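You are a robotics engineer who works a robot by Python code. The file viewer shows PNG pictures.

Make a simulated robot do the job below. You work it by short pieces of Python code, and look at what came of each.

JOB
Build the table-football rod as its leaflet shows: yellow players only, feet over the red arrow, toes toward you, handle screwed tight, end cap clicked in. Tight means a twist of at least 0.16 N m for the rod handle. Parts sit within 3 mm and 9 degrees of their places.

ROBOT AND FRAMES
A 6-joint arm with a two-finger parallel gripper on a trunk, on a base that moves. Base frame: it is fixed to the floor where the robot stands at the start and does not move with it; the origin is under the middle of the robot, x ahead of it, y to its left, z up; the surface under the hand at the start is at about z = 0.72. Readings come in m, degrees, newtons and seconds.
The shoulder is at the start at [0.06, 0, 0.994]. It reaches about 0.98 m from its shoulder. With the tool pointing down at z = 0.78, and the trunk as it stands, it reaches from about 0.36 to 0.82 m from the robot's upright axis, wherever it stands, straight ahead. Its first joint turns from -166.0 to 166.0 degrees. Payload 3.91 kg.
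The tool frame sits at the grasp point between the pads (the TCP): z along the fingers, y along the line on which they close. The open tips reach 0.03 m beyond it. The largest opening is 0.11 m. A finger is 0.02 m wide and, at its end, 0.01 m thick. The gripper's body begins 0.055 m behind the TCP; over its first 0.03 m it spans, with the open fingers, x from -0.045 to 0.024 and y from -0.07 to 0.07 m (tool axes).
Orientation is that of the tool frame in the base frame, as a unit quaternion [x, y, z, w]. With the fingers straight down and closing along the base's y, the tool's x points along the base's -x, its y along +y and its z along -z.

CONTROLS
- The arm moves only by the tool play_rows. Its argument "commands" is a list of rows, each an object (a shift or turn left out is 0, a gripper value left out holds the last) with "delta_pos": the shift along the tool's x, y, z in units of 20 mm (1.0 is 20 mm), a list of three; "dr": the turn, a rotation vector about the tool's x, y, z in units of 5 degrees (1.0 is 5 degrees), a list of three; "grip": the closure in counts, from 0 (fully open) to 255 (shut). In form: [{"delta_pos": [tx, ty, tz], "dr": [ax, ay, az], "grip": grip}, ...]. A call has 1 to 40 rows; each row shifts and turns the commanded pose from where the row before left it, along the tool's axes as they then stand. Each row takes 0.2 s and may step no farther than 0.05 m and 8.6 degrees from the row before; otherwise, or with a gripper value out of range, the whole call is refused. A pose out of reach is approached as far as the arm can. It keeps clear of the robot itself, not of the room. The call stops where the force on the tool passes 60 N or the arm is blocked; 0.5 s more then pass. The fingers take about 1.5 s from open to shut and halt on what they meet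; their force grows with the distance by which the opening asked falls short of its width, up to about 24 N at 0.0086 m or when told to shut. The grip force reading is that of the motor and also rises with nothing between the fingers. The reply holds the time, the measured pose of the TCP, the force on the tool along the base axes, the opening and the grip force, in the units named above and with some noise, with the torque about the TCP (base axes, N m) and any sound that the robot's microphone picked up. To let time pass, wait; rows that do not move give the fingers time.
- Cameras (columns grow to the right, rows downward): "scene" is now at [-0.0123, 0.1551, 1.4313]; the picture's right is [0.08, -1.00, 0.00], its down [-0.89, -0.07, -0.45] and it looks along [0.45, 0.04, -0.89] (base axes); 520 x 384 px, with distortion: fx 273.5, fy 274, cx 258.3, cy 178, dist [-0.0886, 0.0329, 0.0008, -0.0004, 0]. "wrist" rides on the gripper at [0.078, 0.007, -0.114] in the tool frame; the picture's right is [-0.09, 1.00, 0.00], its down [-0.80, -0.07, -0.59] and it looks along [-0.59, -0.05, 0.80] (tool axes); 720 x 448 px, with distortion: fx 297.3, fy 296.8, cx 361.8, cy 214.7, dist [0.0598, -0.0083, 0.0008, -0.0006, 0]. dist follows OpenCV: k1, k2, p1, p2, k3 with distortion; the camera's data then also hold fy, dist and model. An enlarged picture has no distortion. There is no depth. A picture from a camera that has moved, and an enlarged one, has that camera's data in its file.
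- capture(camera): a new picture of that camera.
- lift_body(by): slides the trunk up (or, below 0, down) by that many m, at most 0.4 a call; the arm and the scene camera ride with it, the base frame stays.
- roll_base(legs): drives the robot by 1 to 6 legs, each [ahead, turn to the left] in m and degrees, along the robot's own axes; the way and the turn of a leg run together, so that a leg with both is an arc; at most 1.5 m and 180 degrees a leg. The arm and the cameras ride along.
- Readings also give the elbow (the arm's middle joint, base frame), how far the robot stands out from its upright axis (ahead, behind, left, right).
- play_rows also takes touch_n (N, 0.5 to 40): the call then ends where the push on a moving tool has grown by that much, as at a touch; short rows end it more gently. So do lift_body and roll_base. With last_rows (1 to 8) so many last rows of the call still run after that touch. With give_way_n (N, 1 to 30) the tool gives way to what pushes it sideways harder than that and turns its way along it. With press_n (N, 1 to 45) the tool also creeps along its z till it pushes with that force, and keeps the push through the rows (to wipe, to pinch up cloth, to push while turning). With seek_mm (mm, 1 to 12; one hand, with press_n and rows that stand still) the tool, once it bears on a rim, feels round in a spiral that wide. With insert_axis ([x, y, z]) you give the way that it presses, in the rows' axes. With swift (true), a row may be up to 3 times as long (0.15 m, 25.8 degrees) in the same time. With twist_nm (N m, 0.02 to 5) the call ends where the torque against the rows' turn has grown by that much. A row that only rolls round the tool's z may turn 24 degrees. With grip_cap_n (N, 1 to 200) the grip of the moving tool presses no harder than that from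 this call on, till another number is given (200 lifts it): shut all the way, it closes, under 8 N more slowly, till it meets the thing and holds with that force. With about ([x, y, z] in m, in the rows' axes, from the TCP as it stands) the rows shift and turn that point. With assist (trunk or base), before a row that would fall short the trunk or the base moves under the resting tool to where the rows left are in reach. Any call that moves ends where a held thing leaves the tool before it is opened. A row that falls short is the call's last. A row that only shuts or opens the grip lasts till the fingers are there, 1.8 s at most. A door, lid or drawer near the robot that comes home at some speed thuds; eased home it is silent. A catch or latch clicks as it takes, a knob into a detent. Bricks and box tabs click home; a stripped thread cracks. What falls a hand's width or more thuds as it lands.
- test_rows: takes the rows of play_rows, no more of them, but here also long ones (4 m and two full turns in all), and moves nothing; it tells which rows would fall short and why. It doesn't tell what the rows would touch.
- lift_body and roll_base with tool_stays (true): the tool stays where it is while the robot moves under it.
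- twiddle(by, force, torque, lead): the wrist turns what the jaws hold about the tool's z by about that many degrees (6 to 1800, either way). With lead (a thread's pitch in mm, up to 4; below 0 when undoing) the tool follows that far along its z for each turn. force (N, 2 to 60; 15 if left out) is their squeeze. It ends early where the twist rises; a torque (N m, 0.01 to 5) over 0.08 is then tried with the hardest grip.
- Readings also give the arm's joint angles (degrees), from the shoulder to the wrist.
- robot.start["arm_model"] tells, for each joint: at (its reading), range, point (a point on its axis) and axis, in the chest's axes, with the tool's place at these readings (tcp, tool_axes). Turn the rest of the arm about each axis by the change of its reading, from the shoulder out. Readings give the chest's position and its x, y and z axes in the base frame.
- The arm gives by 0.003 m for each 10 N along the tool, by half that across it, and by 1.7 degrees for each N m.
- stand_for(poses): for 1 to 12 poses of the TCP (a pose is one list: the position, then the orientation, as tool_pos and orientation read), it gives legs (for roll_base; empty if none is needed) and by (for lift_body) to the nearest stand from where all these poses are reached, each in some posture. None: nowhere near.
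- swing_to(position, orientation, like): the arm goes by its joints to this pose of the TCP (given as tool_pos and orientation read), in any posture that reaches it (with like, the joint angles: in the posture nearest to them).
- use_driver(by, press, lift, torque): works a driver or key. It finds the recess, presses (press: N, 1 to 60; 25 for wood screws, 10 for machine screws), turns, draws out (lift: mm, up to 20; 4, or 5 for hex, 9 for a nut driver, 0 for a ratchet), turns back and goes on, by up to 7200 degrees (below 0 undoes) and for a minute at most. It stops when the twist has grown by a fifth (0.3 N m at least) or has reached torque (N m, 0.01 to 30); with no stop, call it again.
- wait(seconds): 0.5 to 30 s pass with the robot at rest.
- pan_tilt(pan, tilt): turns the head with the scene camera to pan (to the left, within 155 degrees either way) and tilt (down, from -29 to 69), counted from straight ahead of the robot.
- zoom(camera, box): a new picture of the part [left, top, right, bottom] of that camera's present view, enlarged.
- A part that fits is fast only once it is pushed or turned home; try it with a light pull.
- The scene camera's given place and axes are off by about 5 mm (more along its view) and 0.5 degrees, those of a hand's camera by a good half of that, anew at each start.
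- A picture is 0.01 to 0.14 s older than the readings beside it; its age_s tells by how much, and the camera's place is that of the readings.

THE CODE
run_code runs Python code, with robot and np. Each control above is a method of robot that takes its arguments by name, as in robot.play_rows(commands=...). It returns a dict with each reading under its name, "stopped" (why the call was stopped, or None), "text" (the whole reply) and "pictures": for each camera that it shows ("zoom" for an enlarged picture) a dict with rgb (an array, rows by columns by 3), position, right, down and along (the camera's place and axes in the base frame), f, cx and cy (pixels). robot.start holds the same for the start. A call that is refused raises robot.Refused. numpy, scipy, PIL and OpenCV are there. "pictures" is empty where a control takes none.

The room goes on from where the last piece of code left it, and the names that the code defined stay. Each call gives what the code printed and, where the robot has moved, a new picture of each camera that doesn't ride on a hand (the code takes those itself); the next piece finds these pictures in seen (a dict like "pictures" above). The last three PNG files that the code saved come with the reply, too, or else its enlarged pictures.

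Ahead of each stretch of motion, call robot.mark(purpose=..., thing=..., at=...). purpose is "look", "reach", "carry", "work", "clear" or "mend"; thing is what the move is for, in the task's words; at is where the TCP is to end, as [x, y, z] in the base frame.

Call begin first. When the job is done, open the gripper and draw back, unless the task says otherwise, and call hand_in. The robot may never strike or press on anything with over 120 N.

Request:
begin()

```text
The code runs in /workdir/runs/start0.
time_s: 0.0
tool_pos: [0.4314, -0.0196, 1.1784]
orientation: [0.0, 1.0, -0.001, 0.0]
contact_force: [-0.4, -0.1, -0.2]
moment: [0.01, -0.02, -0.02]
finger_gap: 0.1096
finger_force: 0.0
joint angles: [3.0, -5.3, 0.0, 103.1, 0.0, 82.3, -3.0]
elbow: [0.0618, -0.0001, 1.396]
trunk travel left (down, up): [-0.419, 0.191]
robot x, y, heading: [-0.0048, 0.0043, -0.1]
stands out: [0.477, 0.26, 0.263, 0.263]
chest position: [-0.0006, -0.0003, 0.9939]
chest axes: [[1.0, 0.0, 0.0], [0.0, 1.0, 0.0], [0.0, 0.0, 1.0]]
head pan, tilt: [4.6, 63.4]
at 0 s; pictures: scene
```

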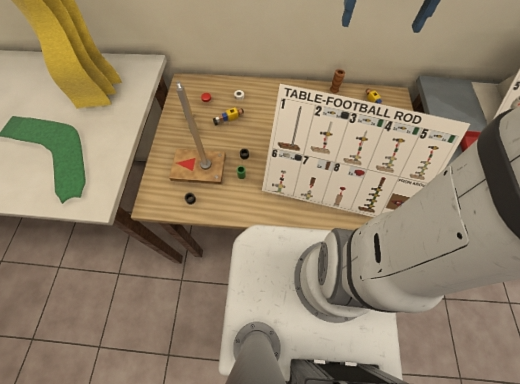

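```python
from PIL import Image
import os
print(robot.start.keys())
print(robot.start['arm_model'])
def save(p,name,scale=1):
    im=Image.fromarray(p['rgb'])
    if scale!=1: im=im.resize((int(im.width*scale),int(im.height*scale)),Image.LANCZOS)
    im.save(name)
z=robot.zoom(camera='scene',box=[255,75,475,235])
p=z['pictures']['zoom']; print({k:(v if k!='rgb' else v.shape) for k,v in p.items()})
save(p,'a.png',2)
z=robot.zoom(camera='scene',box=[140,65,290,215]); p=z['pictures']['zoom']; save(p,'b.png',2);print({k:(v if k!='rgb' else v.shape) for k,v in p.items()})
w=robot.capture(camera='wrist'); p=w['pictures']['wrist']; save(p,'c.png',1.5);print({k:(v if k!='rgb' else v.shape) for k,v in p.items()})
```

```text
dict_keys(['stopped', 'text', 'time_s', 'tool_pos', 'orientation', 'contact_force', 'moment', 'finger_gap', 'finger_force', 'joint angles', 'elbow', 'trunk travel left (down, up)', 'robot x, y, heading', 'stands out', 'chest position', 'chest axes', 'head pan, tilt', 'pictures', 'arm_model'])
{'at': [2.97, -5.32, 0.0, 103.07, -0.01, 82.25, -2.96], 'range': [[-164.0, 164.0], [-84.0, 118.0], [0.0, 0.0], [2.0, 147.0], [-164.0, 164.0], [-115.0, 115.0], [-172.0, 172.0]], 'point': [[0.06, 0.0, -0.1598], [0.06, 0.0, 0.0002], [0.0488, 0.0006, 0.1196], [0.0605, -0.0001, 0.4019], [0.1827, -0.0064, 0.4234], [0.4317, -0.0193, 0.3895], [0.4317, -0.0193, 0.3195]], 'axis': [[0.0, 0.0, -1.0], [0.0518, 0.9987, 0.0], [0.0, 0.0, 0.0], [0.0518, 0.9987, 0.0], [0.9896, -0.0513, -0.1347], [0.0518, 0.9987, -0.0001], [0.0001, -0.0001, -1.0]], 'slides': [False, False, False, False, False, False, False], 'tcp': [0.4317, -0.0193, 0.1845], 'tool_axes': [[-1.0, 0.0001, -0.0001], [0.0001, 1.0, -0.0001], [0.0001, -0.0001, -1.0]]}
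{'position': array([-0.0123,  0.1551,  1.4313]), 'right': array([ 0.0797, -0.9968,  0.    ]), 'down': array([-0.8909, -0.0712, -0.4485]), 'along': array([ 0.4471,  0.0357, -0.8938]), 'f': 612.4, 'cx': 7.3, 'cy': 247.6, 'age_s': 0.102, 'rgb': (385, 520, 3)}
{'position': array([-0.0123,  0.1551,  1.4313]), 'right': array([ 0.0797, -0.9968,  0.    ]), 'down': array([-0.8909, -0.0712, -0.4485]), 'along': array([ 0.4471,  0.0357, -0.8938]), 'f': 685.1, 'cx': 372.1, 'cy': 291.1, 'age_s': 0.102, 'rgb': (385, 520, 3)}
{'position': array([ 0.3538, -0.0128,  1.2921]), 'right': array([ 0.0881,  0.9961, -0.0023]), 'down': array([ 0.8017, -0.0696,  0.5937]), 'along': array([ 0.5912, -0.0541, -0.8047]), 'f': 297.3, 'cx': 361.8, 'cy': 214.7, 'fy': 296.8, 'dist': array([ 0.0598, -0.0083,  0.0008, -0.0006,  0.    ]), 'model': 'radial', 'age_s': 0.123, 'rgb': (448, 720, 3)}
at 0 s; pictures: a.png, b.png, c.png
```

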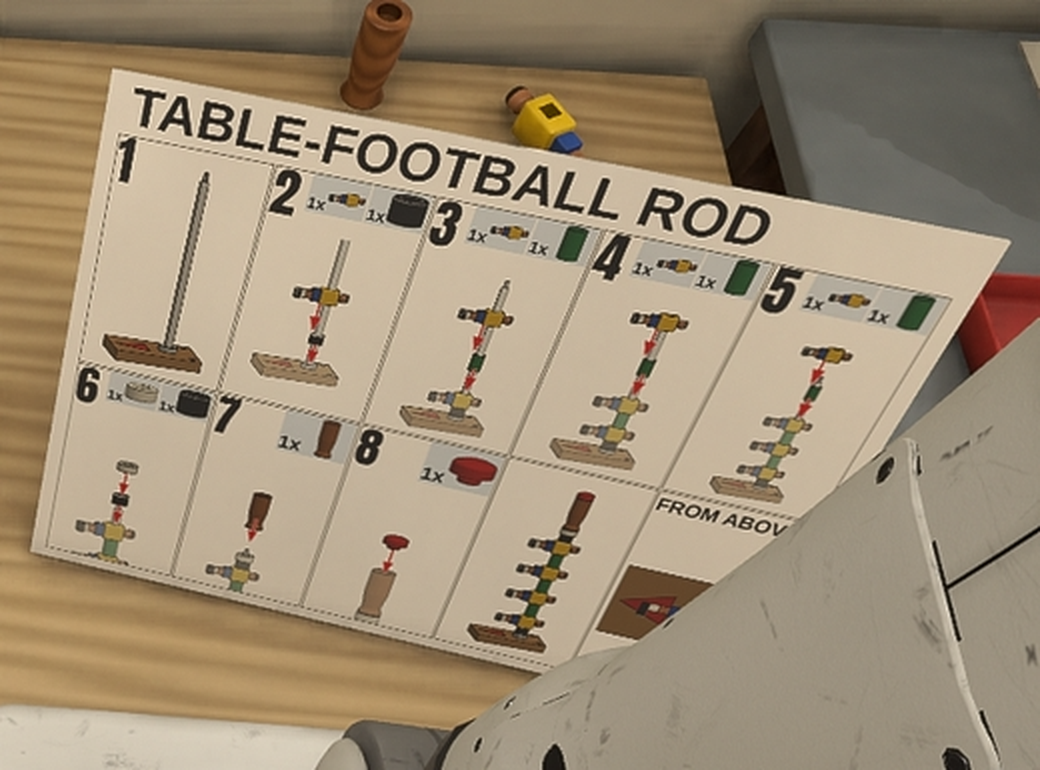

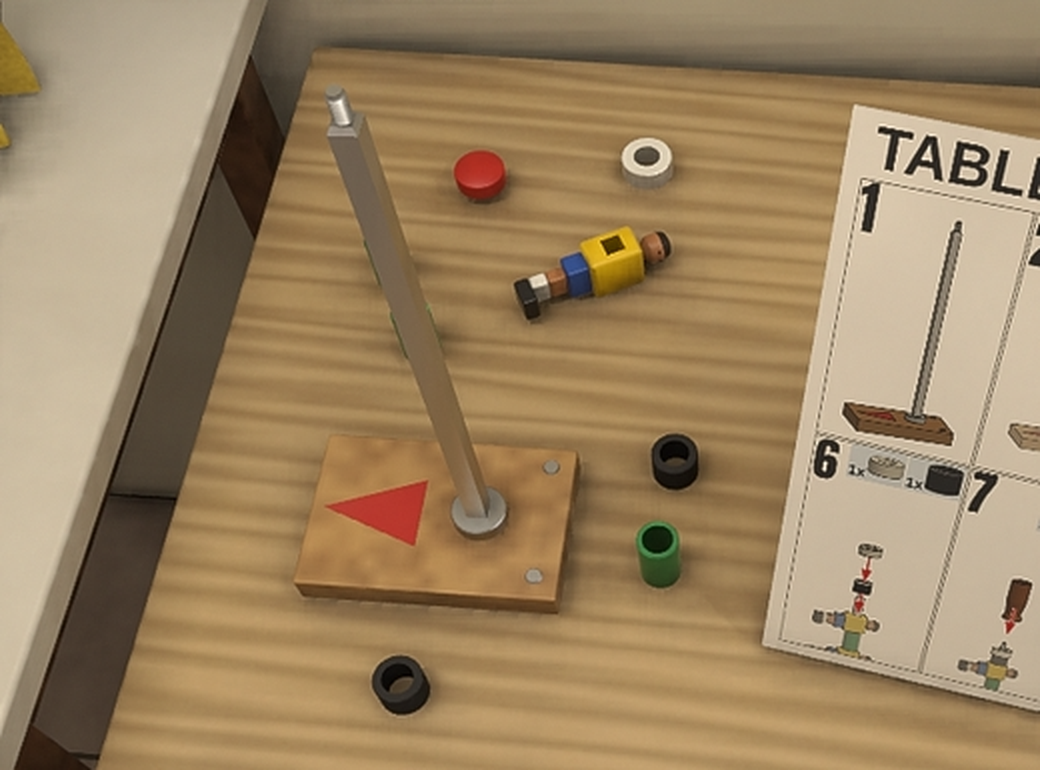

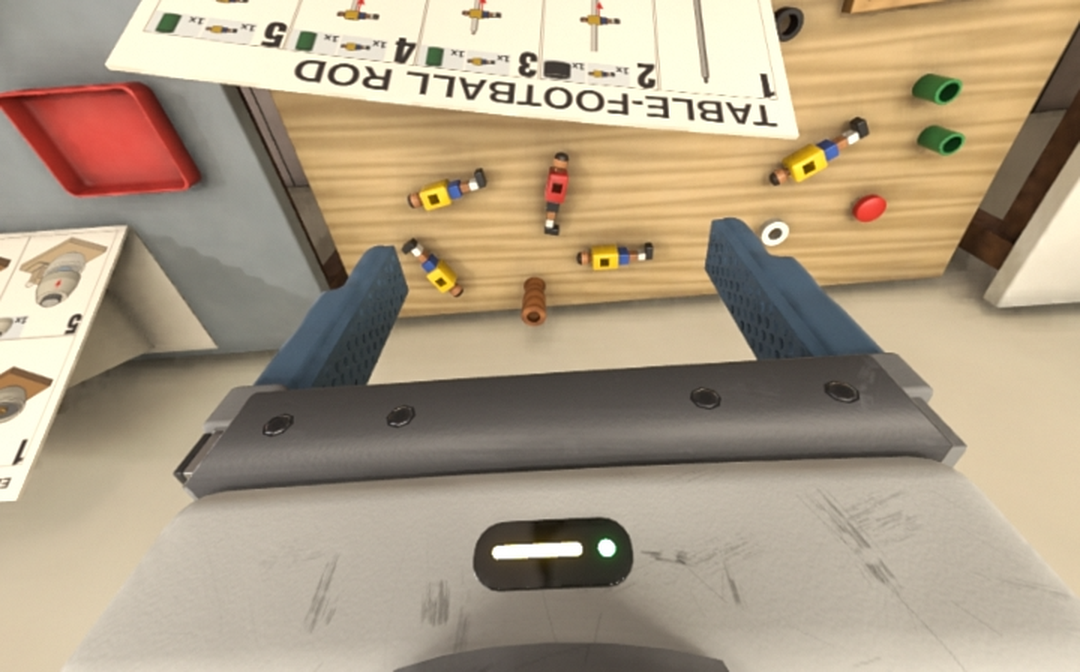

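```python
def zm(cam,box,name,scale=2,rot=False):
    z=robot.zoom(camera=cam,box=box); p=z['pictures']['zoom']
    im=Image.fromarray(p['rgb'])
    if scale!=1: im=im.resize((int(im.width*scale),int(im.height*scale)),Image.LANCZOS)
    if rot: im=im.rotate(180)
    im.save(name); return p
p=zm('scene',[300,98,387,162],'a.png')
p=zm('scene',[375,115,462,182],'b.png')
p=zm('scene',[262,145,349,209],'c.png')
```

```text
at 0 s; pictures: a.png, b.png, c.png
```

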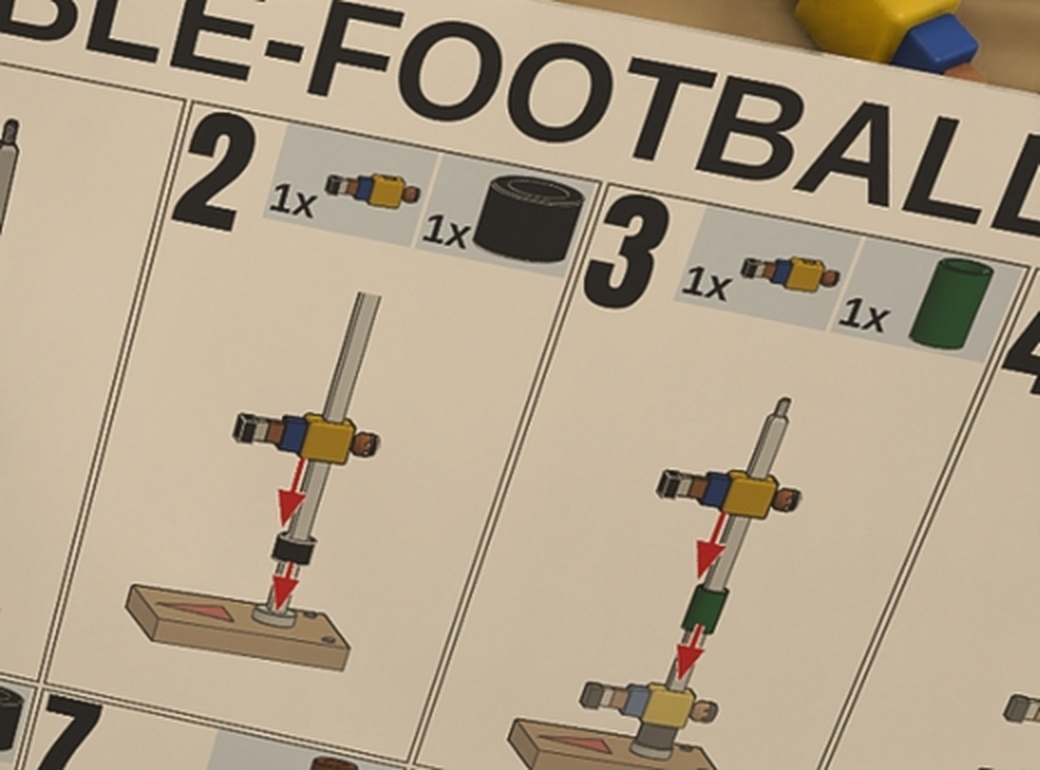

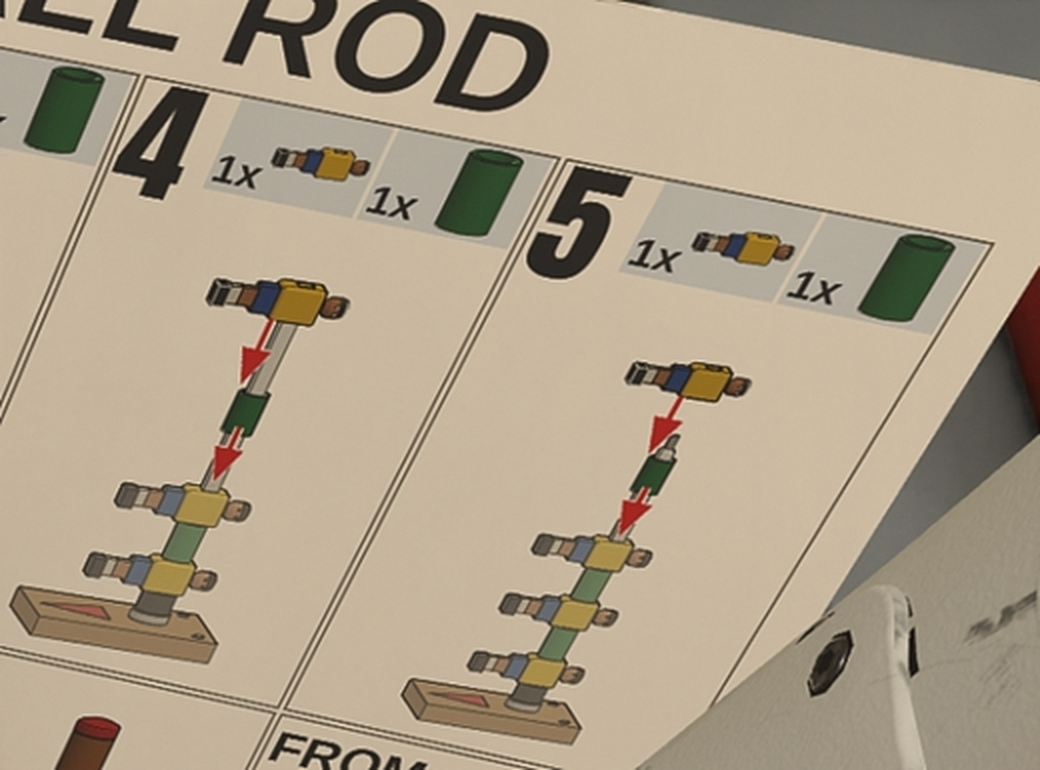

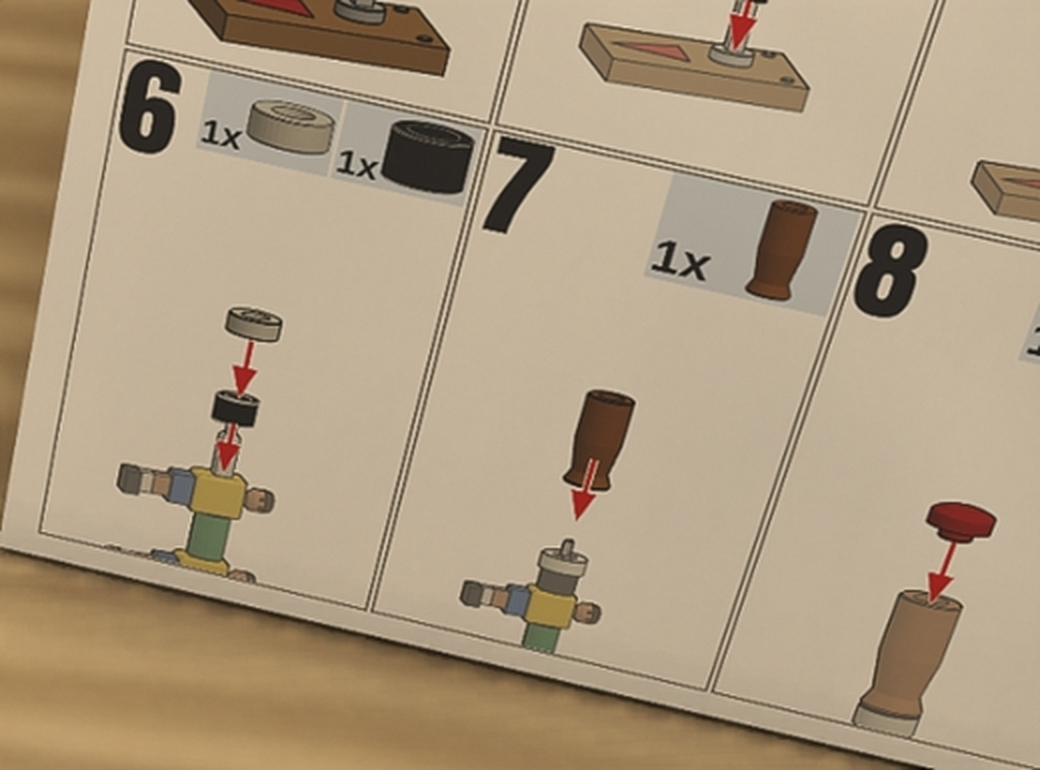

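```python
p=zm('scene',[345,160,432,224],'a.png')
p=zm('wrist',[255,85,455,225],'b.png',1.5,True)
p=zm('wrist',[480,0,680,175],'c.png',1.5,True)
```

```text
at 0 s; pictures: a.png, b.png, c.png
```

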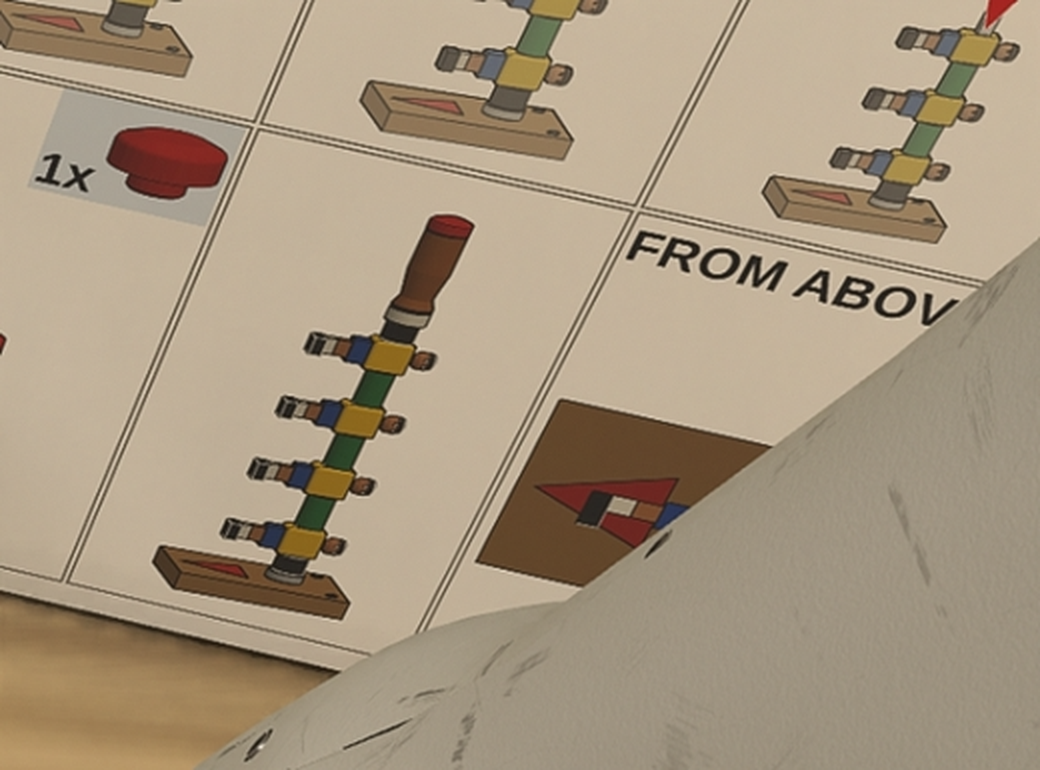

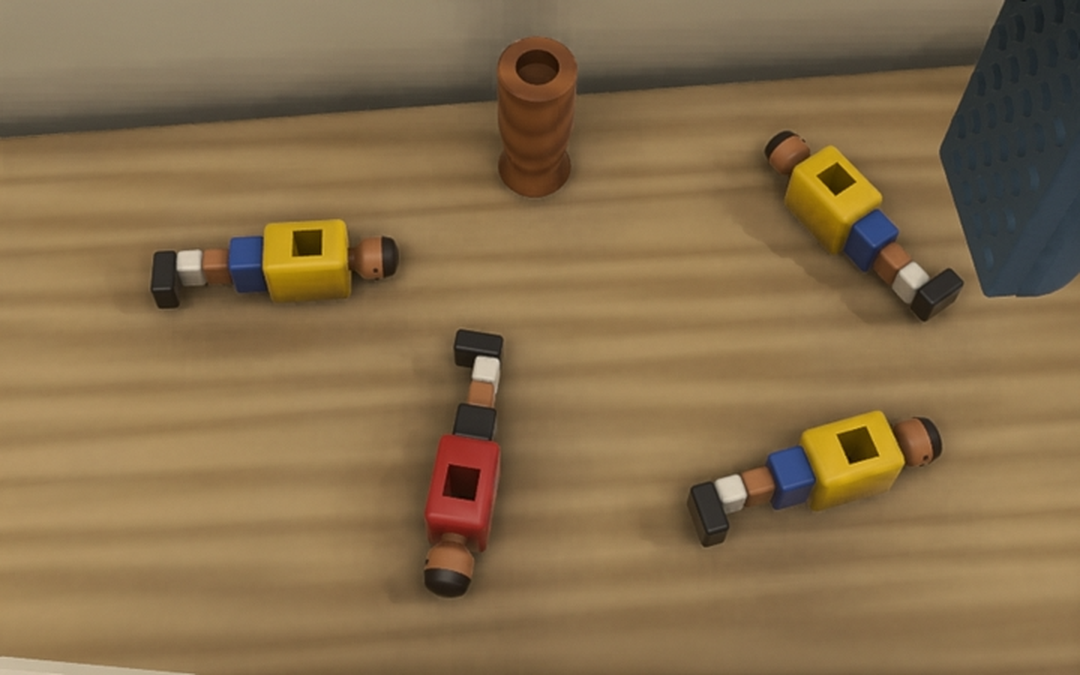

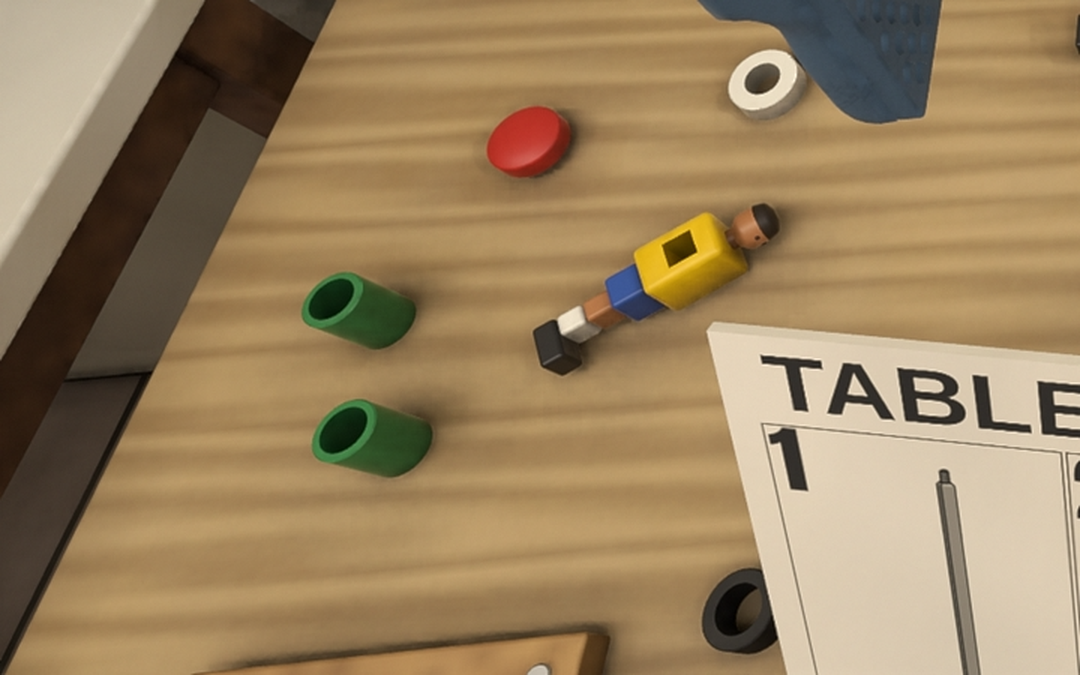

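```python
import cv2
from scipy.spatial.transform import Rotation as Rot
np.set_printoptions(precision=4,suppress=True,linewidth=160)
def ray(p,u,v):
    if 'dist' in p and p.get('dist') is not None:
        K=np.array([[p['f'],0,p['cx']],[0,p['fy'],p['cy']],[0,0,1]])
        x,y=cv2.undistortPoints(np.array([[[u,v]]],float),K,np.array(p['dist']))[0,0]
    else:
        x=(u-p['cx'])/p['f']; y=(v-p['cy'])/p['f']
    d=p['along']+x*p['right']+y*p['down']
    return np.array(p['position']),d/np.linalg.norm(d)
def atz(p,u,v,z):
    o,d=ray(p,u,v); return o+d*(z-o[2])/d[2]
def proj(p,X):
    X=np.atleast_2d(X)-p['position']
    c=np.stack([X@p['right'],X@p['down'],X@p['along']],1)
    if 'dist' in p and p.get('dist') is not None:
        K=np.array([[p['f'],0,p['cx']],[0,p['fy'],p['cy']],[0,0,1]])
        return cv2.projectPoints(c,np.zeros(3),np.zeros(3),K,np.array(p['dist']))[0][:,0]
    return np.stack([p['cx']+p['f']*c[:,0]/c[:,2],p['cy']+p['f']*c[:,1]/c[:,2]],1)
def tri(rays):
    A=np.zeros((3,3));b=np.zeros(3)
    for o,d in rays:
        M=np.eye(3)-np.outer(d,d);A+=M;b+=M@o
    X=np.linalg.solve(A,b)
    return X,[float(np.linalg.norm(np.cross(X-o,d))) for o,d in rays]
Z={}
Z['s_top']=zm('scene',[155,72,207,110],'a.png')
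Z['s_base']=zm('scene',[160,135,247,199],'b.png')
Z['s_p1']=zm('scene',[190,80,260,132],'c.png')
```

```text
at 0 s; pictures: a.png, b.png, c.png
```

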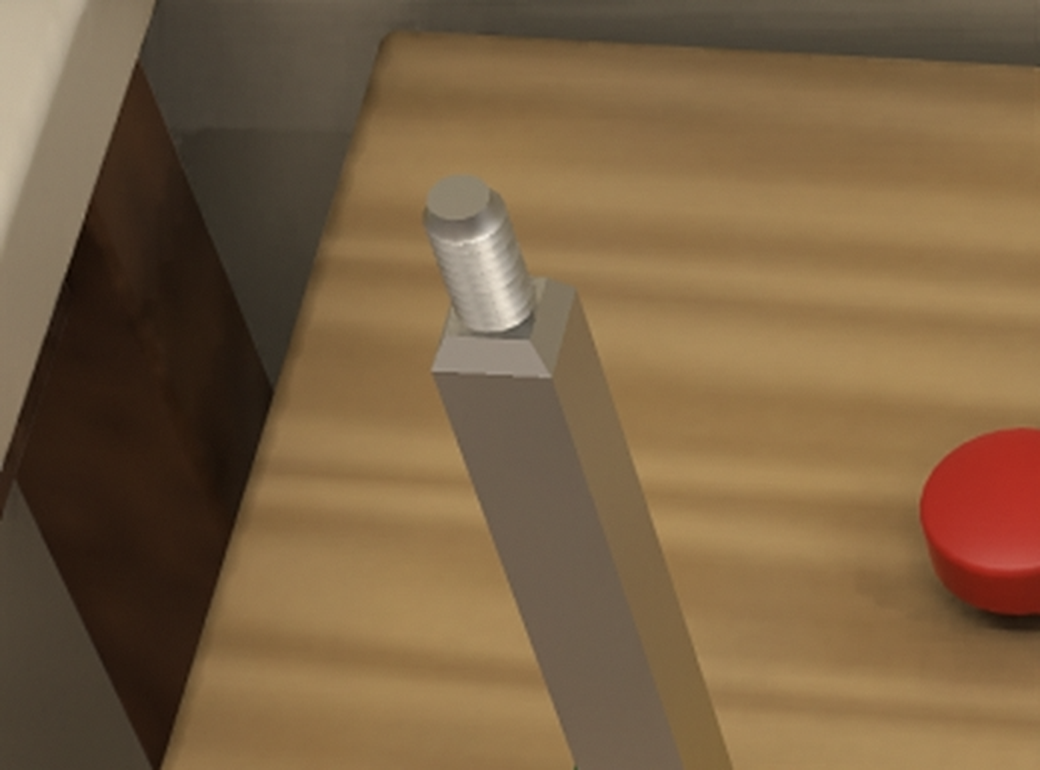

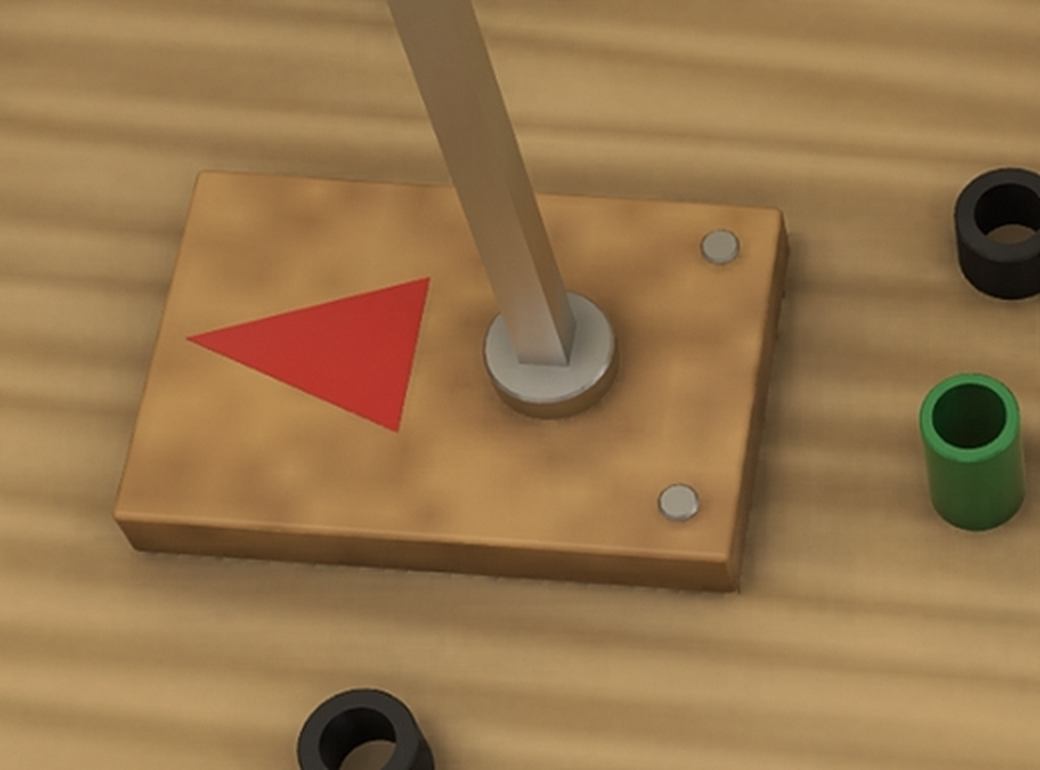

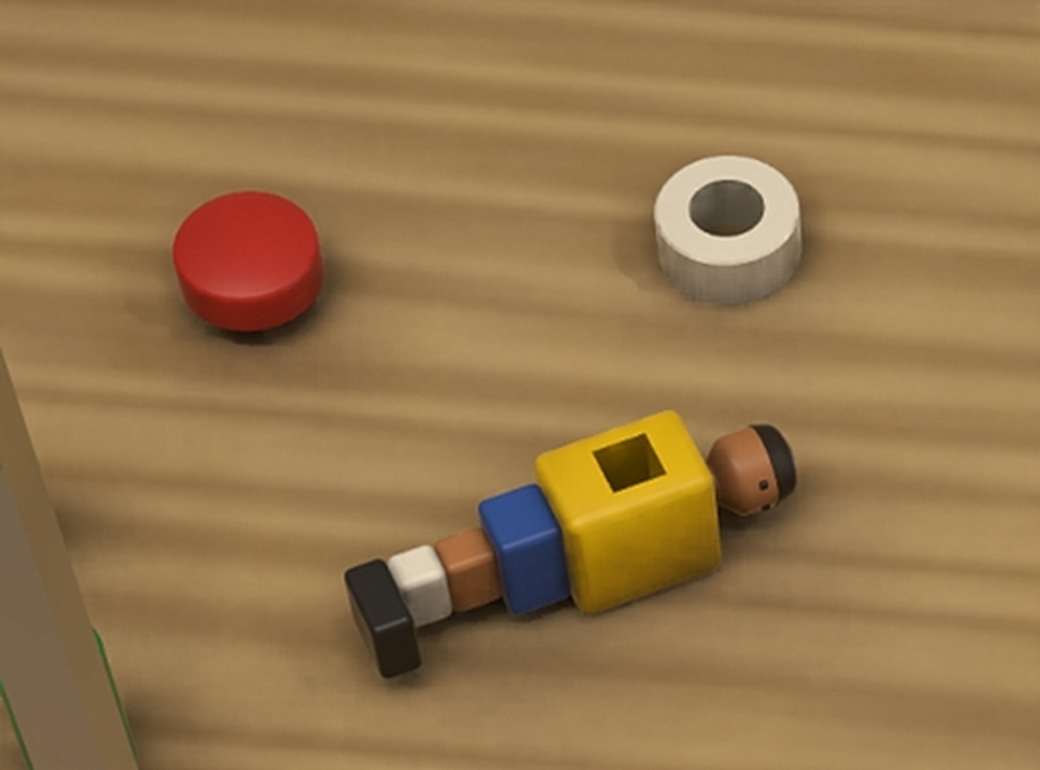

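```python
Z['w_p1']=zm('wrist',[495,70,655,170],'a.png',1.5)
Z['w_h']=zm('wrist',[255,95,445,220],'b.png',1.5)
Z['s_h']=zm('scene',[310,58,397,122],'c.png')
W0=robot.capture(camera='wrist')['pictures']['wrist']; S0=robot.capture(camera='scene')['pictures']['scene']
print({k:(v if k!='rgb' else v.shape) for k,v in S0.items()})
```

```text
{'position': array([-0.0123,  0.1551,  1.4313]), 'right': array([ 0.0797, -0.9968,  0.    ]), 'down': array([-0.8909, -0.0712, -0.4485]), 'along': array([ 0.4471,  0.0357, -0.8938]), 'f': 273.5, 'cx': 258.3, 'cy': 178.0, 'fy': 274.0, 'dist': array([-0.0886,  0.0329,  0.0008, -0.0004,  0.    ]), 'model': 'radial', 'age_s': 0.102, 'rgb': (384, 520, 3)}
at 0 s; pictures: a.png, b.png, c.png
```

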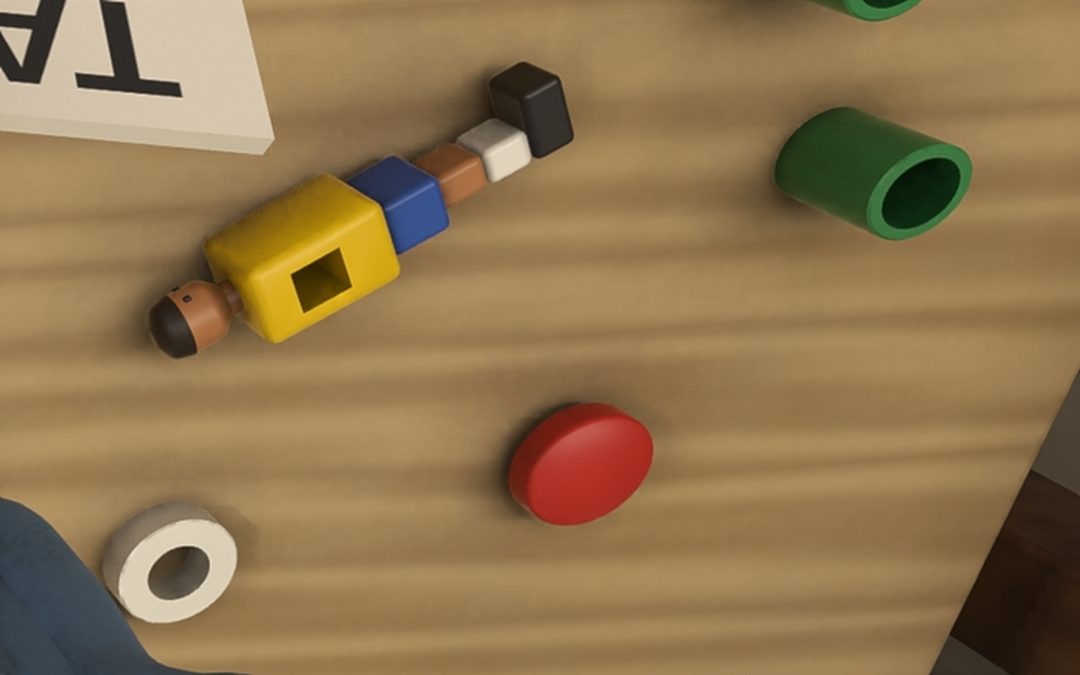

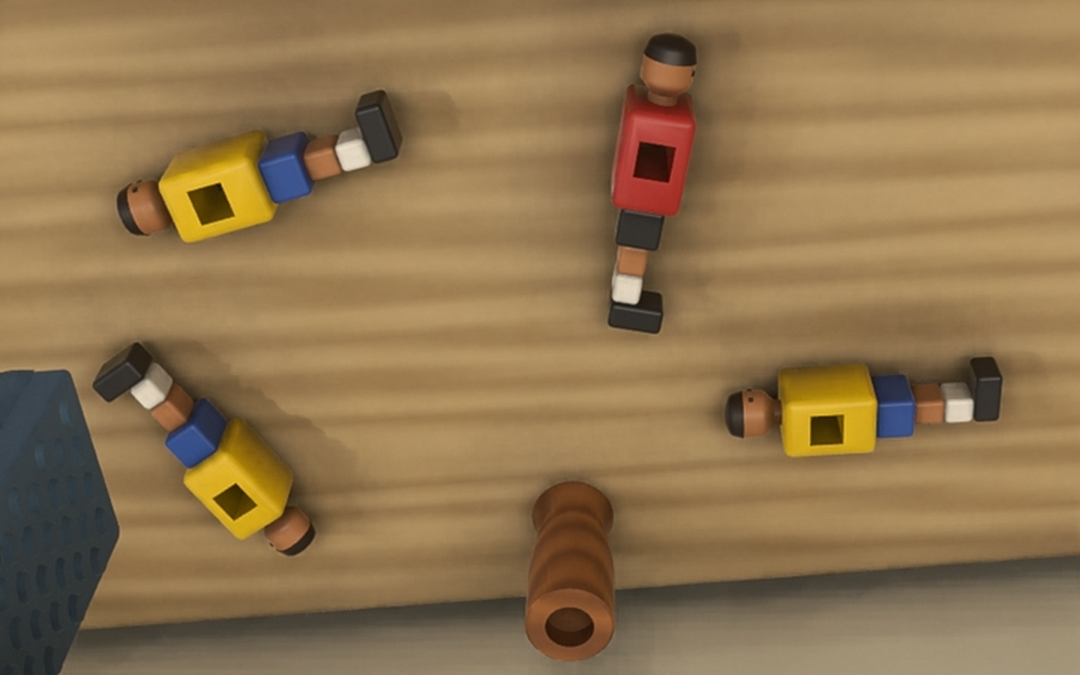

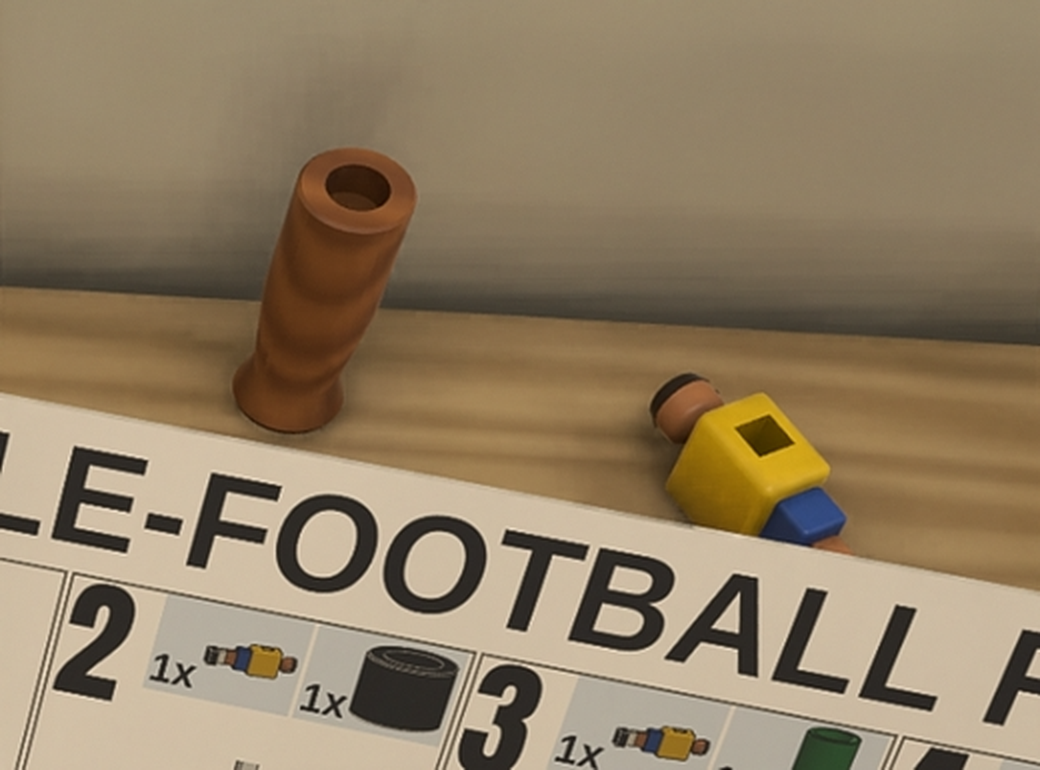

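```python
def d2(u,v,s): return ((u+.5)/s-.5,(v+.5)/s-.5)
def R_(k,u,v):
    s=2 if k[0]=='s' else 1.5
    return ray(Z[k],*d2(u,v,s))
def A_(k,u,v,z):
    s=2 if k[0]=='s' else 1.5
    return atz(Z[k],*d2(u,v,s),z)
print('P1 hole',tri([R_('s_p1',629,463),R_('w_p1',321.5,280.5)]))
print('washer',tri([R_('s_p1',727,209),R_('w_p1',178.5,573)]))
print('cap',tri([R_('s_p1',247,247),R_('w_p1',585,470)]))
print('handle',tri([R_('s_h',358,188),R_('w_h',569.5,626)]))
print('P4',tri([R_('s_h',765,436),R_('w_h',235,501.5)]))
print('leaf TL',tri([ray(S0,279.5,84),ray(W0,531.5,89)]))
print('leaf TR',tri([ray(S0,468,124),ray(W0,71,43)]))
for n,(u,v) in dict(BL=(262,190),Bm=(370,215),tFL=(132,219),tBL=(175,74),tBR=(411,86),tF=(300,228)).items(): print(n,atz(S0,u,v,0.72))
for n,(u,v) in dict(lt1=(166,55),lt2=(112,225),gt=(420,75)).items(): print(n,[atz(S0,u,v,z) for z in (0.72,0.8,0.9)])
print('left table corner',tri([ray(S0,166,55),ray(W0,664,203)]))
for n,(u,v) in dict(a=(115,515),b=(728,558),c=(782,208),d=(200,171),tip=(187,339),t1=(430,278),t2=(398,432)).items(): print(n,A_('s_base',u,v,0.74))
print('bot',A_('s_base',738,592,0.72),A_('s_base',135,549,0.72))
print('collar',A_('s_base',549,346,0.748))
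for z in (1.0,1.02,1.04,1.06,1.08): print(A_('s_top',459,197,z))
```

```text
P1 hole (array([0.5522, 0.2815, 0.7576]), [0.00234161877547483, 0.002341618775474817])
washer (array([0.6436, 0.2713, 0.7398]), [0.0025401724685734026, 0.0025401724685733345])
cap (array([0.6205, 0.3795, 0.7418]), [0.00316051181499994, 0.0031605118150001394])
handle (array([ 0.6983, -0.055 ,  0.8108]), [0.0018705209275024577, 0.0018705209275025425])
P4 (array([ 0.6607, -0.1802,  0.7658]), [0.0012256811592015666, 0.0012256811592014913])
leaf TL (array([0.4449, 0.1429, 0.9867]), [0.0020828396432302234, 0.0020828396432302585])
leaf TR (array([ 0.373 , -0.2624,  0.9888]), [0.0017090669901638936, 0.0017090669901636108])
BL [0.3063 0.17   0.72  ]
Bm [ 0.2543 -0.1337  0.72  ]
tFL [0.1902 0.5203 0.72  ]
tBL [0.7461 0.5237 0.72  ]
tBR [ 0.7624 -0.3426  0.72  ]
tF [0.2034 0.0603 0.72  ]
lt1 [array([0.8477, 0.5837, 0.72  ]), array([0.7509, 0.5355, 0.8   ]), array([0.63  , 0.4752, 0.9   ])]
lt2 [array([0.1683, 0.5719, 0.72  ]), array([0.1479, 0.5251, 0.8   ]), array([0.1226, 0.4665, 0.9   ])]
gt [array([ 0.8246, -0.3895,  0.72  ]), array([ 0.7305, -0.3282,  0.8   ]), array([ 0.6128, -0.2517,  0.9   ])]
left table corner (array([0.7356, 0.5271, 0.8077]), [0.004280363817094408, 0.004280363817094369])
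a [0.3139 0.4362 0.74  ]
b [0.3143 0.2879 0.74  ]
c [0.4127 0.2882 0.74  ]
d [0.4119 0.4369 0.74  ]
tip [0.3632 0.4295 0.74  ]
t1 [0.3853 0.3729 0.74  ]
t2 [0.3417 0.3727 0.74  ]
bot [0.3147 0.288  0.72  ] [0.3145 0.4373 0.72  ]
collar [0.364 0.338 0.748]
[0.4254 0.3671 1.    ]
[0.4051 0.3573 1.02  ]
[0.3848 0.3474 1.04  ]
[0.3645 0.3376 1.06  ]
[0.3442 0.3278 1.08  ]
at 0 s; pictures: none, as the robot has not moved
```

```python
from scipy.optimize import least_squares
AM=robot.start['arm_model']; JI=[0,1,3,4,5,6]
q0=np.array(AM['at'])[JI]; PT=np.array(AM['point'])[JI]; AX=np.array(AM['axis'])[JI]; RG=np.array(AM['range'])[JI]
AX=AX/np.linalg.norm(AX,axis=1)[:,None]
TCP0=np.array(AM['tcp']); R0=np.array(AM['tool_axes']).T
def fk(q,chest):
    R=np.eye(3);t=np.zeros(3);pts=[]
    for i in range(6):
        pts.append(R@PT[i]+t+chest)
        Ri=Rot.from_rotvec(AX[i]*np.radians(q[i]-q0[i])).as_matrix()
        t=R@(PT[i]-Ri@PT[i])+t; R=R@Ri
    return R@TCP0+t+chest,R@R0,np.array(pts)
def ik(p,R,chest,qs):
    f=lambda q:(lambda a:np.r_[a[0]-p,0.2*Rot.from_matrix(a[1]@R.T).as_rotvec()])(fk(q,chest))
    s=least_squares(f,qs,x_scale=50); return s.x,np.linalg.norm(s.fun)
def ori(az,tilt):
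    # az: horizontal direction in which the fingers lean (and the camera side when upright); camera on top
    a=np.array([np.cos(np.radians(az)),np.sin(np.radians(az)),0]);th=np.radians(tilt);up=np.array([0,0,1.])
    z=np.sin(th)*a-np.cos(th)*up; x=np.cos(th)*a+np.sin(th)*up
    return np.stack([x,np.cross(z,x),z],1)
def adir(az): return np.array([np.cos(np.radians(az)),np.sin(np.radians(az)),0])
# parts
for n,(h,f,hd) in dict(P2=((826.5,430),(1001,405),(724,415)),P3=((210.5,204),(396,138),(116,212)),P4=((235,501.5),(125,358),(306,548)),red=((654,162),(623,333),(671,33))).items():
    a=A_('w_h',*h,0.755);b=A_('w_h',*f,0.747);c=A_('w_h',*hd,0.738);print(n,a,b-a,c-a,np.degrees(np.arctan2(*(c-b)[[1,0]])))
print('P1',A_('w_p1',321.5,280.5,0.755),A_('s_p1',629,463,0.755),[A_('s_p1',*c,0.755) for c in [(592,451),(645,433),(666,473),(612,492)]])
print('G3',A_('w_p1',920,193,0.76),A_('w_p1',826,155,0.72))
print('G2',atz(W0,634,61,0.76))
print('G1',A_('s_base',969,416,0.76),A_('s_base',977,486,0.72), A_('s_base',919,416,0.76),A_('s_base',1020,416,0.76),A_('s_base',932,416,0.76),A_('s_base',1006,416,0.76))
print('B2',A_('s_base',1009,213,0.74),'B1',atz(S0,190,197,0.74))
for lift in (0,0.1,0.18):
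    ch=np.array([0,0,0.994+lift]);print('lift',lift)
    for n,p,az,tl in [('rodtop',[0.364,0.355,1.11],-90,47),('rodlow',[0.364,0.355,0.78],-90,47),('B2',[0.42,0.24,0.752],-155,47),('G1',[0.355,0.237,0.76],-170,47),('B2hi',[0.47,0.26,1.1],-155,47),('P1',[0.545,0.30,0.755],-63,47),('P2',[0.645,0.075,0.755],-90,47),('P2hi',[0.6,0.075,1.1],-90,47),('P4',[0.65,-0.19,0.755],45,47),('P3v',[0.52,-0.15,0.765],-75,0),('hand',[0.70,-0.055,0.80],180,0),('handtop',[0.364,0.338,1.17],-130,0)]:
        R=ori(az,tl);qs=q0.copy();qs[0]=-np.degrees(np.arctan2(p[1],p[0]-.06));qs[1]=30
        qs[5]=-((az+qs[0])%360-180)
        q,e=ik(np.array(p),R,ch,qs);print('  ',n,q.round(0),round(e,4),'OUT' if ((q<RG[:,0])|(q>RG[:,1])).any() else '', fk(q,ch)[2][[2,4]].round(2).tolist())
```

```text
P2 [0.655  0.0436 0.755 ] [-0.0005  0.0665 -0.008 ] [-0.0004 -0.0375 -0.017 ] -89.97214734196862
P3 [ 0.5485 -0.1666  0.755 ] [-0.0144  0.066  -0.008 ] [ 0.0061 -0.0391 -0.017 ] -78.93186726974774
P4 [ 0.6666 -0.1848  0.755 ] [-0.0599 -0.0294 -0.008 ] [ 0.0342  0.0185 -0.017 ] 26.97634645920316
red [ 0.5471 -0.0138  0.755 ] [ 0.0655 -0.0158 -0.008 ] [-0.037   0.0086 -0.017 ] 166.61026050456567
P1 [0.5515 0.2806 0.755 ] [0.5566 0.2838 0.755 ] [array([0.5593, 0.2923, 0.755 ]), array([0.5653, 0.2813, 0.755 ]), array([0.5545, 0.2754, 0.755 ]), array([0.5483, 0.2865, 0.755 ])]
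G3 [0.5403 0.4232 0.76  ] [0.5417 0.4265 0.72  ]
G2 [0.4854 0.3981 0.76  ]
G1 [0.3464 0.2324 0.76  ] [0.3483 0.2329 0.72  ] [0.3455 0.2442 0.76  ] [0.3474 0.2204 0.76  ] [0.3457 0.2412 0.76  ] [0.3471 0.2237 0.76  ]
B2 [0.4158 0.231  0.74  ] B1 [0.2605 0.3651 0.74  ]
lift 0
   rodtop [-59.  29.  79. -24. 113. -32.] 0.0  [[0.18, 0.19, 1.33], [0.36, 0.5, 1.25]]
   rodlow [-59.  54.  91. -23.  79. -18.] 0.0  [[0.24, 0.3, 1.2], [0.36, 0.5, 0.92]]
   B2 [-31.  56.  92.   5.  79.   3.] 0.0  [[0.36, 0.18, 1.19], [0.56, 0.3, 0.89]]
   G1 [-31.  50. 106.  16.  70.   9.] 0.0  [[0.34, 0.17, 1.22], [0.5, 0.26, 0.9]]
   B2hi [-31.  36.  68.   5. 122.   6.] 0.0 OUT [[0.29, 0.14, 1.29], [0.61, 0.32, 1.24]]
   P1 [-46.  58.  87. -50.  65. -37.] 0.0  [[0.31, 0.26, 1.18], [0.48, 0.43, 0.89]]
   P2 [-21.  60.  81. -47.  68. -39.] 0.0  [[0.4, 0.13, 1.16], [0.65, 0.22, 0.89]]
   P2hi [-23.  28.  81. -43.  92. -61.] 0.0  [[0.27, 0.09, 1.33], [0.6, 0.22, 1.24]]
   P4 [31. 55. 95. 75. 48. 42.] 0.0  [[0.36, -0.18, 1.2], [0.54, -0.3, 0.89]]
   P3v [  18.   39.  114.   -0.   27. -123.] 0.0  [[0.33, -0.09, 1.28], [0.52, -0.15, 0.97]]
   hand [ 5. 51. 79. -0. 50. -5.] 0.0  [[0.39, -0.03, 1.22], [0.7, -0.06, 1.01]]
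   handtop [-48.   7.  91.  -0.  82.  -2.] 0.0  [[0.12, 0.06, 1.39], [0.36, 0.34, 1.37]]
lift 0.1
   rodtop [-59.  34.  87. -23. 101. -27.] 0.0  [[0.19, 0.22, 1.41], [0.36, 0.5, 1.25]]
   rodlow [-59.  65.  86. -23.  73. -15.] 0.0  [[0.26, 0.32, 1.23], [0.36, 0.5, 0.92]]
   B2 [-31.  68.  86.   5.  73.   3.] 0.0  [[0.39, 0.2, 1.21], [0.56, 0.3, 0.89]]
   G1 [-31.  63. 101.  17.  63.   7.] 0.0  [[0.38, 0.19, 1.24], [0.5, 0.26, 0.9]]
   B2hi [-31.  40.  77.   4. 110.   5.] 0.0  [[0.31, 0.15, 1.37], [0.61, 0.32, 1.24]]
   P1 [-46.  69.  81. -52.  61. -32.] 0.0  [[0.33, 0.28, 1.2], [0.48, 0.43, 0.89]]
   P2 [-21.  72.  75. -49.  65. -35.] 0.0  [[0.43, 0.14, 1.18], [0.65, 0.22, 0.89]]
   P2hi [-23.  34.  89. -43.  83. -52.] 0.0  [[0.29, 0.1, 1.41], [0.6, 0.22, 1.24]]
   P4 [31. 67. 89. 80. 46. 33.] 0.0  [[0.39, -0.2, 1.22], [0.54, -0.3, 0.89]]
   P3v [  18.   52.  111.   -0.   17. -123.] 0.0  [[0.38, -0.1, 1.31], [0.52, -0.15, 0.97]]
   hand [ 5. 61. 77. -0. 42. -5.] 0.0  [[0.43, -0.03, 1.26], [0.7, -0.06, 1.01]]
   handtop [-48.   9. 104.  -0.  67.  -2.] 0.0  [[0.13, 0.07, 1.48], [0.36, 0.34, 1.38]]
lift 0.18
   rodtop [-59.  39.  91. -22.  92. -23.] 0.0  [[0.21, 0.24, 1.46], [0.36, 0.5, 1.25]]
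   rodlow [-59.  75.  79. -24.  70. -14.] 0.0  [[0.26, 0.34, 1.24], [0.36, 0.5, 0.92]]
   B2 [-31.  79.  78.   5.  70.   3.] 0.0  [[0.4, 0.21, 1.22], [0.56, 0.3, 0.89]]
   G1 [-31.  74.  93.  17.  59.   5.] 0.0  [[0.4, 0.2, 1.25], [0.5, 0.26, 0.9]]
   B2hi [-31.  46.  80.   4. 101.   5.] 0.0  [[0.33, 0.16, 1.43], [0.61, 0.32, 1.24]]
   P1 [-46.  80.  73. -53.  60. -30.] 0.0  [[0.34, 0.29, 1.21], [0.48, 0.43, 0.89]]
   P2 [-21.  82.  66. -50.  64. -33.] 0.0  [[0.43, 0.14, 1.19], [0.65, 0.22, 0.89]]
   P2hi [-23.  40.  92. -44.  76. -45.] 0.0  [[0.32, 0.11, 1.46], [0.6, 0.22, 1.24]]
   P4 [31. 77. 82. 83. 46. 29.] 0.0  [[0.4, -0.21, 1.23], [0.54, -0.3, 0.89]]
   P3v [  18.   63.  106.   -0.   12. -123.] 0.0  [[0.41, -0.12, 1.32], [0.52, -0.15, 0.97]]
   hand [ 5. 70. 73. -0. 37. -5.] 0.0  [[0.45, -0.03, 1.28], [0.7, -0.06, 1.0]]
   handtop [-48.  13. 111.  -0.  55.  -2.] 0.0  [[0.15, 0.1, 1.55], [0.36, 0.34, 1.37]]
at 0 s; pictures: none, as the robot has not moved
```

```python
robot.mark(purpose='reach',thing='black bumper (raise the trunk to work over the rod)',at=[0.431,-0.02,1.178])
r=robot.lift_body(by=0.14,tool_stays=True); print(r['text'])
robot.mark(purpose='look',thing='rod and parts',at=[0.431,-0.02,1.178])
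r=robot.pan_tilt(pan=14,tilt=54); print(r['text'])
S1=robot.capture(camera='scene')['pictures']['scene']; save(S1,'a.png',2)
```

```text
time_s: 2.6
tool_pos: [0.4326, -0.0194, 1.1778]
orientation: [0.0, 1.0, -0.001, 0.0]
contact_force: [-0.4, -0.4, -0.3]
moment: [-0.01, 0.01, 0.0]
finger_gap: 0.1096
finger_force: 0.1
joint angles: [2.9, -0.7, 0.0, 120.6, 0.0, 60.2, -2.9]
elbow: [0.0925, -0.0024, 1.5357]
trunk travel left (down, up): [-0.559, 0.051]
robot x, y, heading: [-0.0048, 0.0043, -0.1]
stands out: [0.477, 0.26, 0.263, 0.263]
chest position: [0.0007, -0.0002, 1.1332]
chest axes: [[1.0, 0.0, -0.0001], [0.0, 1.0, 0.0], [0.0001, 0.0, 1.0]]
head pan, tilt: [4.6, 63.3]
time_s: 3.8
tool_pos: [0.4312, -0.0197, 1.1777]
orientation: [0.0, 1.0, -0.001, 0.0]
contact_force: [0.6, 0.4, 0.2]
moment: [-0.02, -0.02, 0.02]
finger_gap: 0.1096
finger_force: 0.0
joint angles: [2.9, -0.8, 0.0, 120.5, 0.0, 60.3, -2.9]
elbow: [0.0927, -0.0001, 1.5331]
trunk travel left (down, up): [-0.559, 0.051]
robot x, y, heading: [-0.0048, 0.0043, -0.1]
stands out: [0.477, 0.26, 0.263, 0.263]
chest position: [0.0007, -0.0002, 1.1331]
chest axes: [[1.0, 0.0, -0.0001], [0.0, 1.0, 0.0], [0.0001, 0.0, 1.0]]
head pan, tilt: [14.0, 54.0]
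at 4 s; pictures: scene, a.png
```

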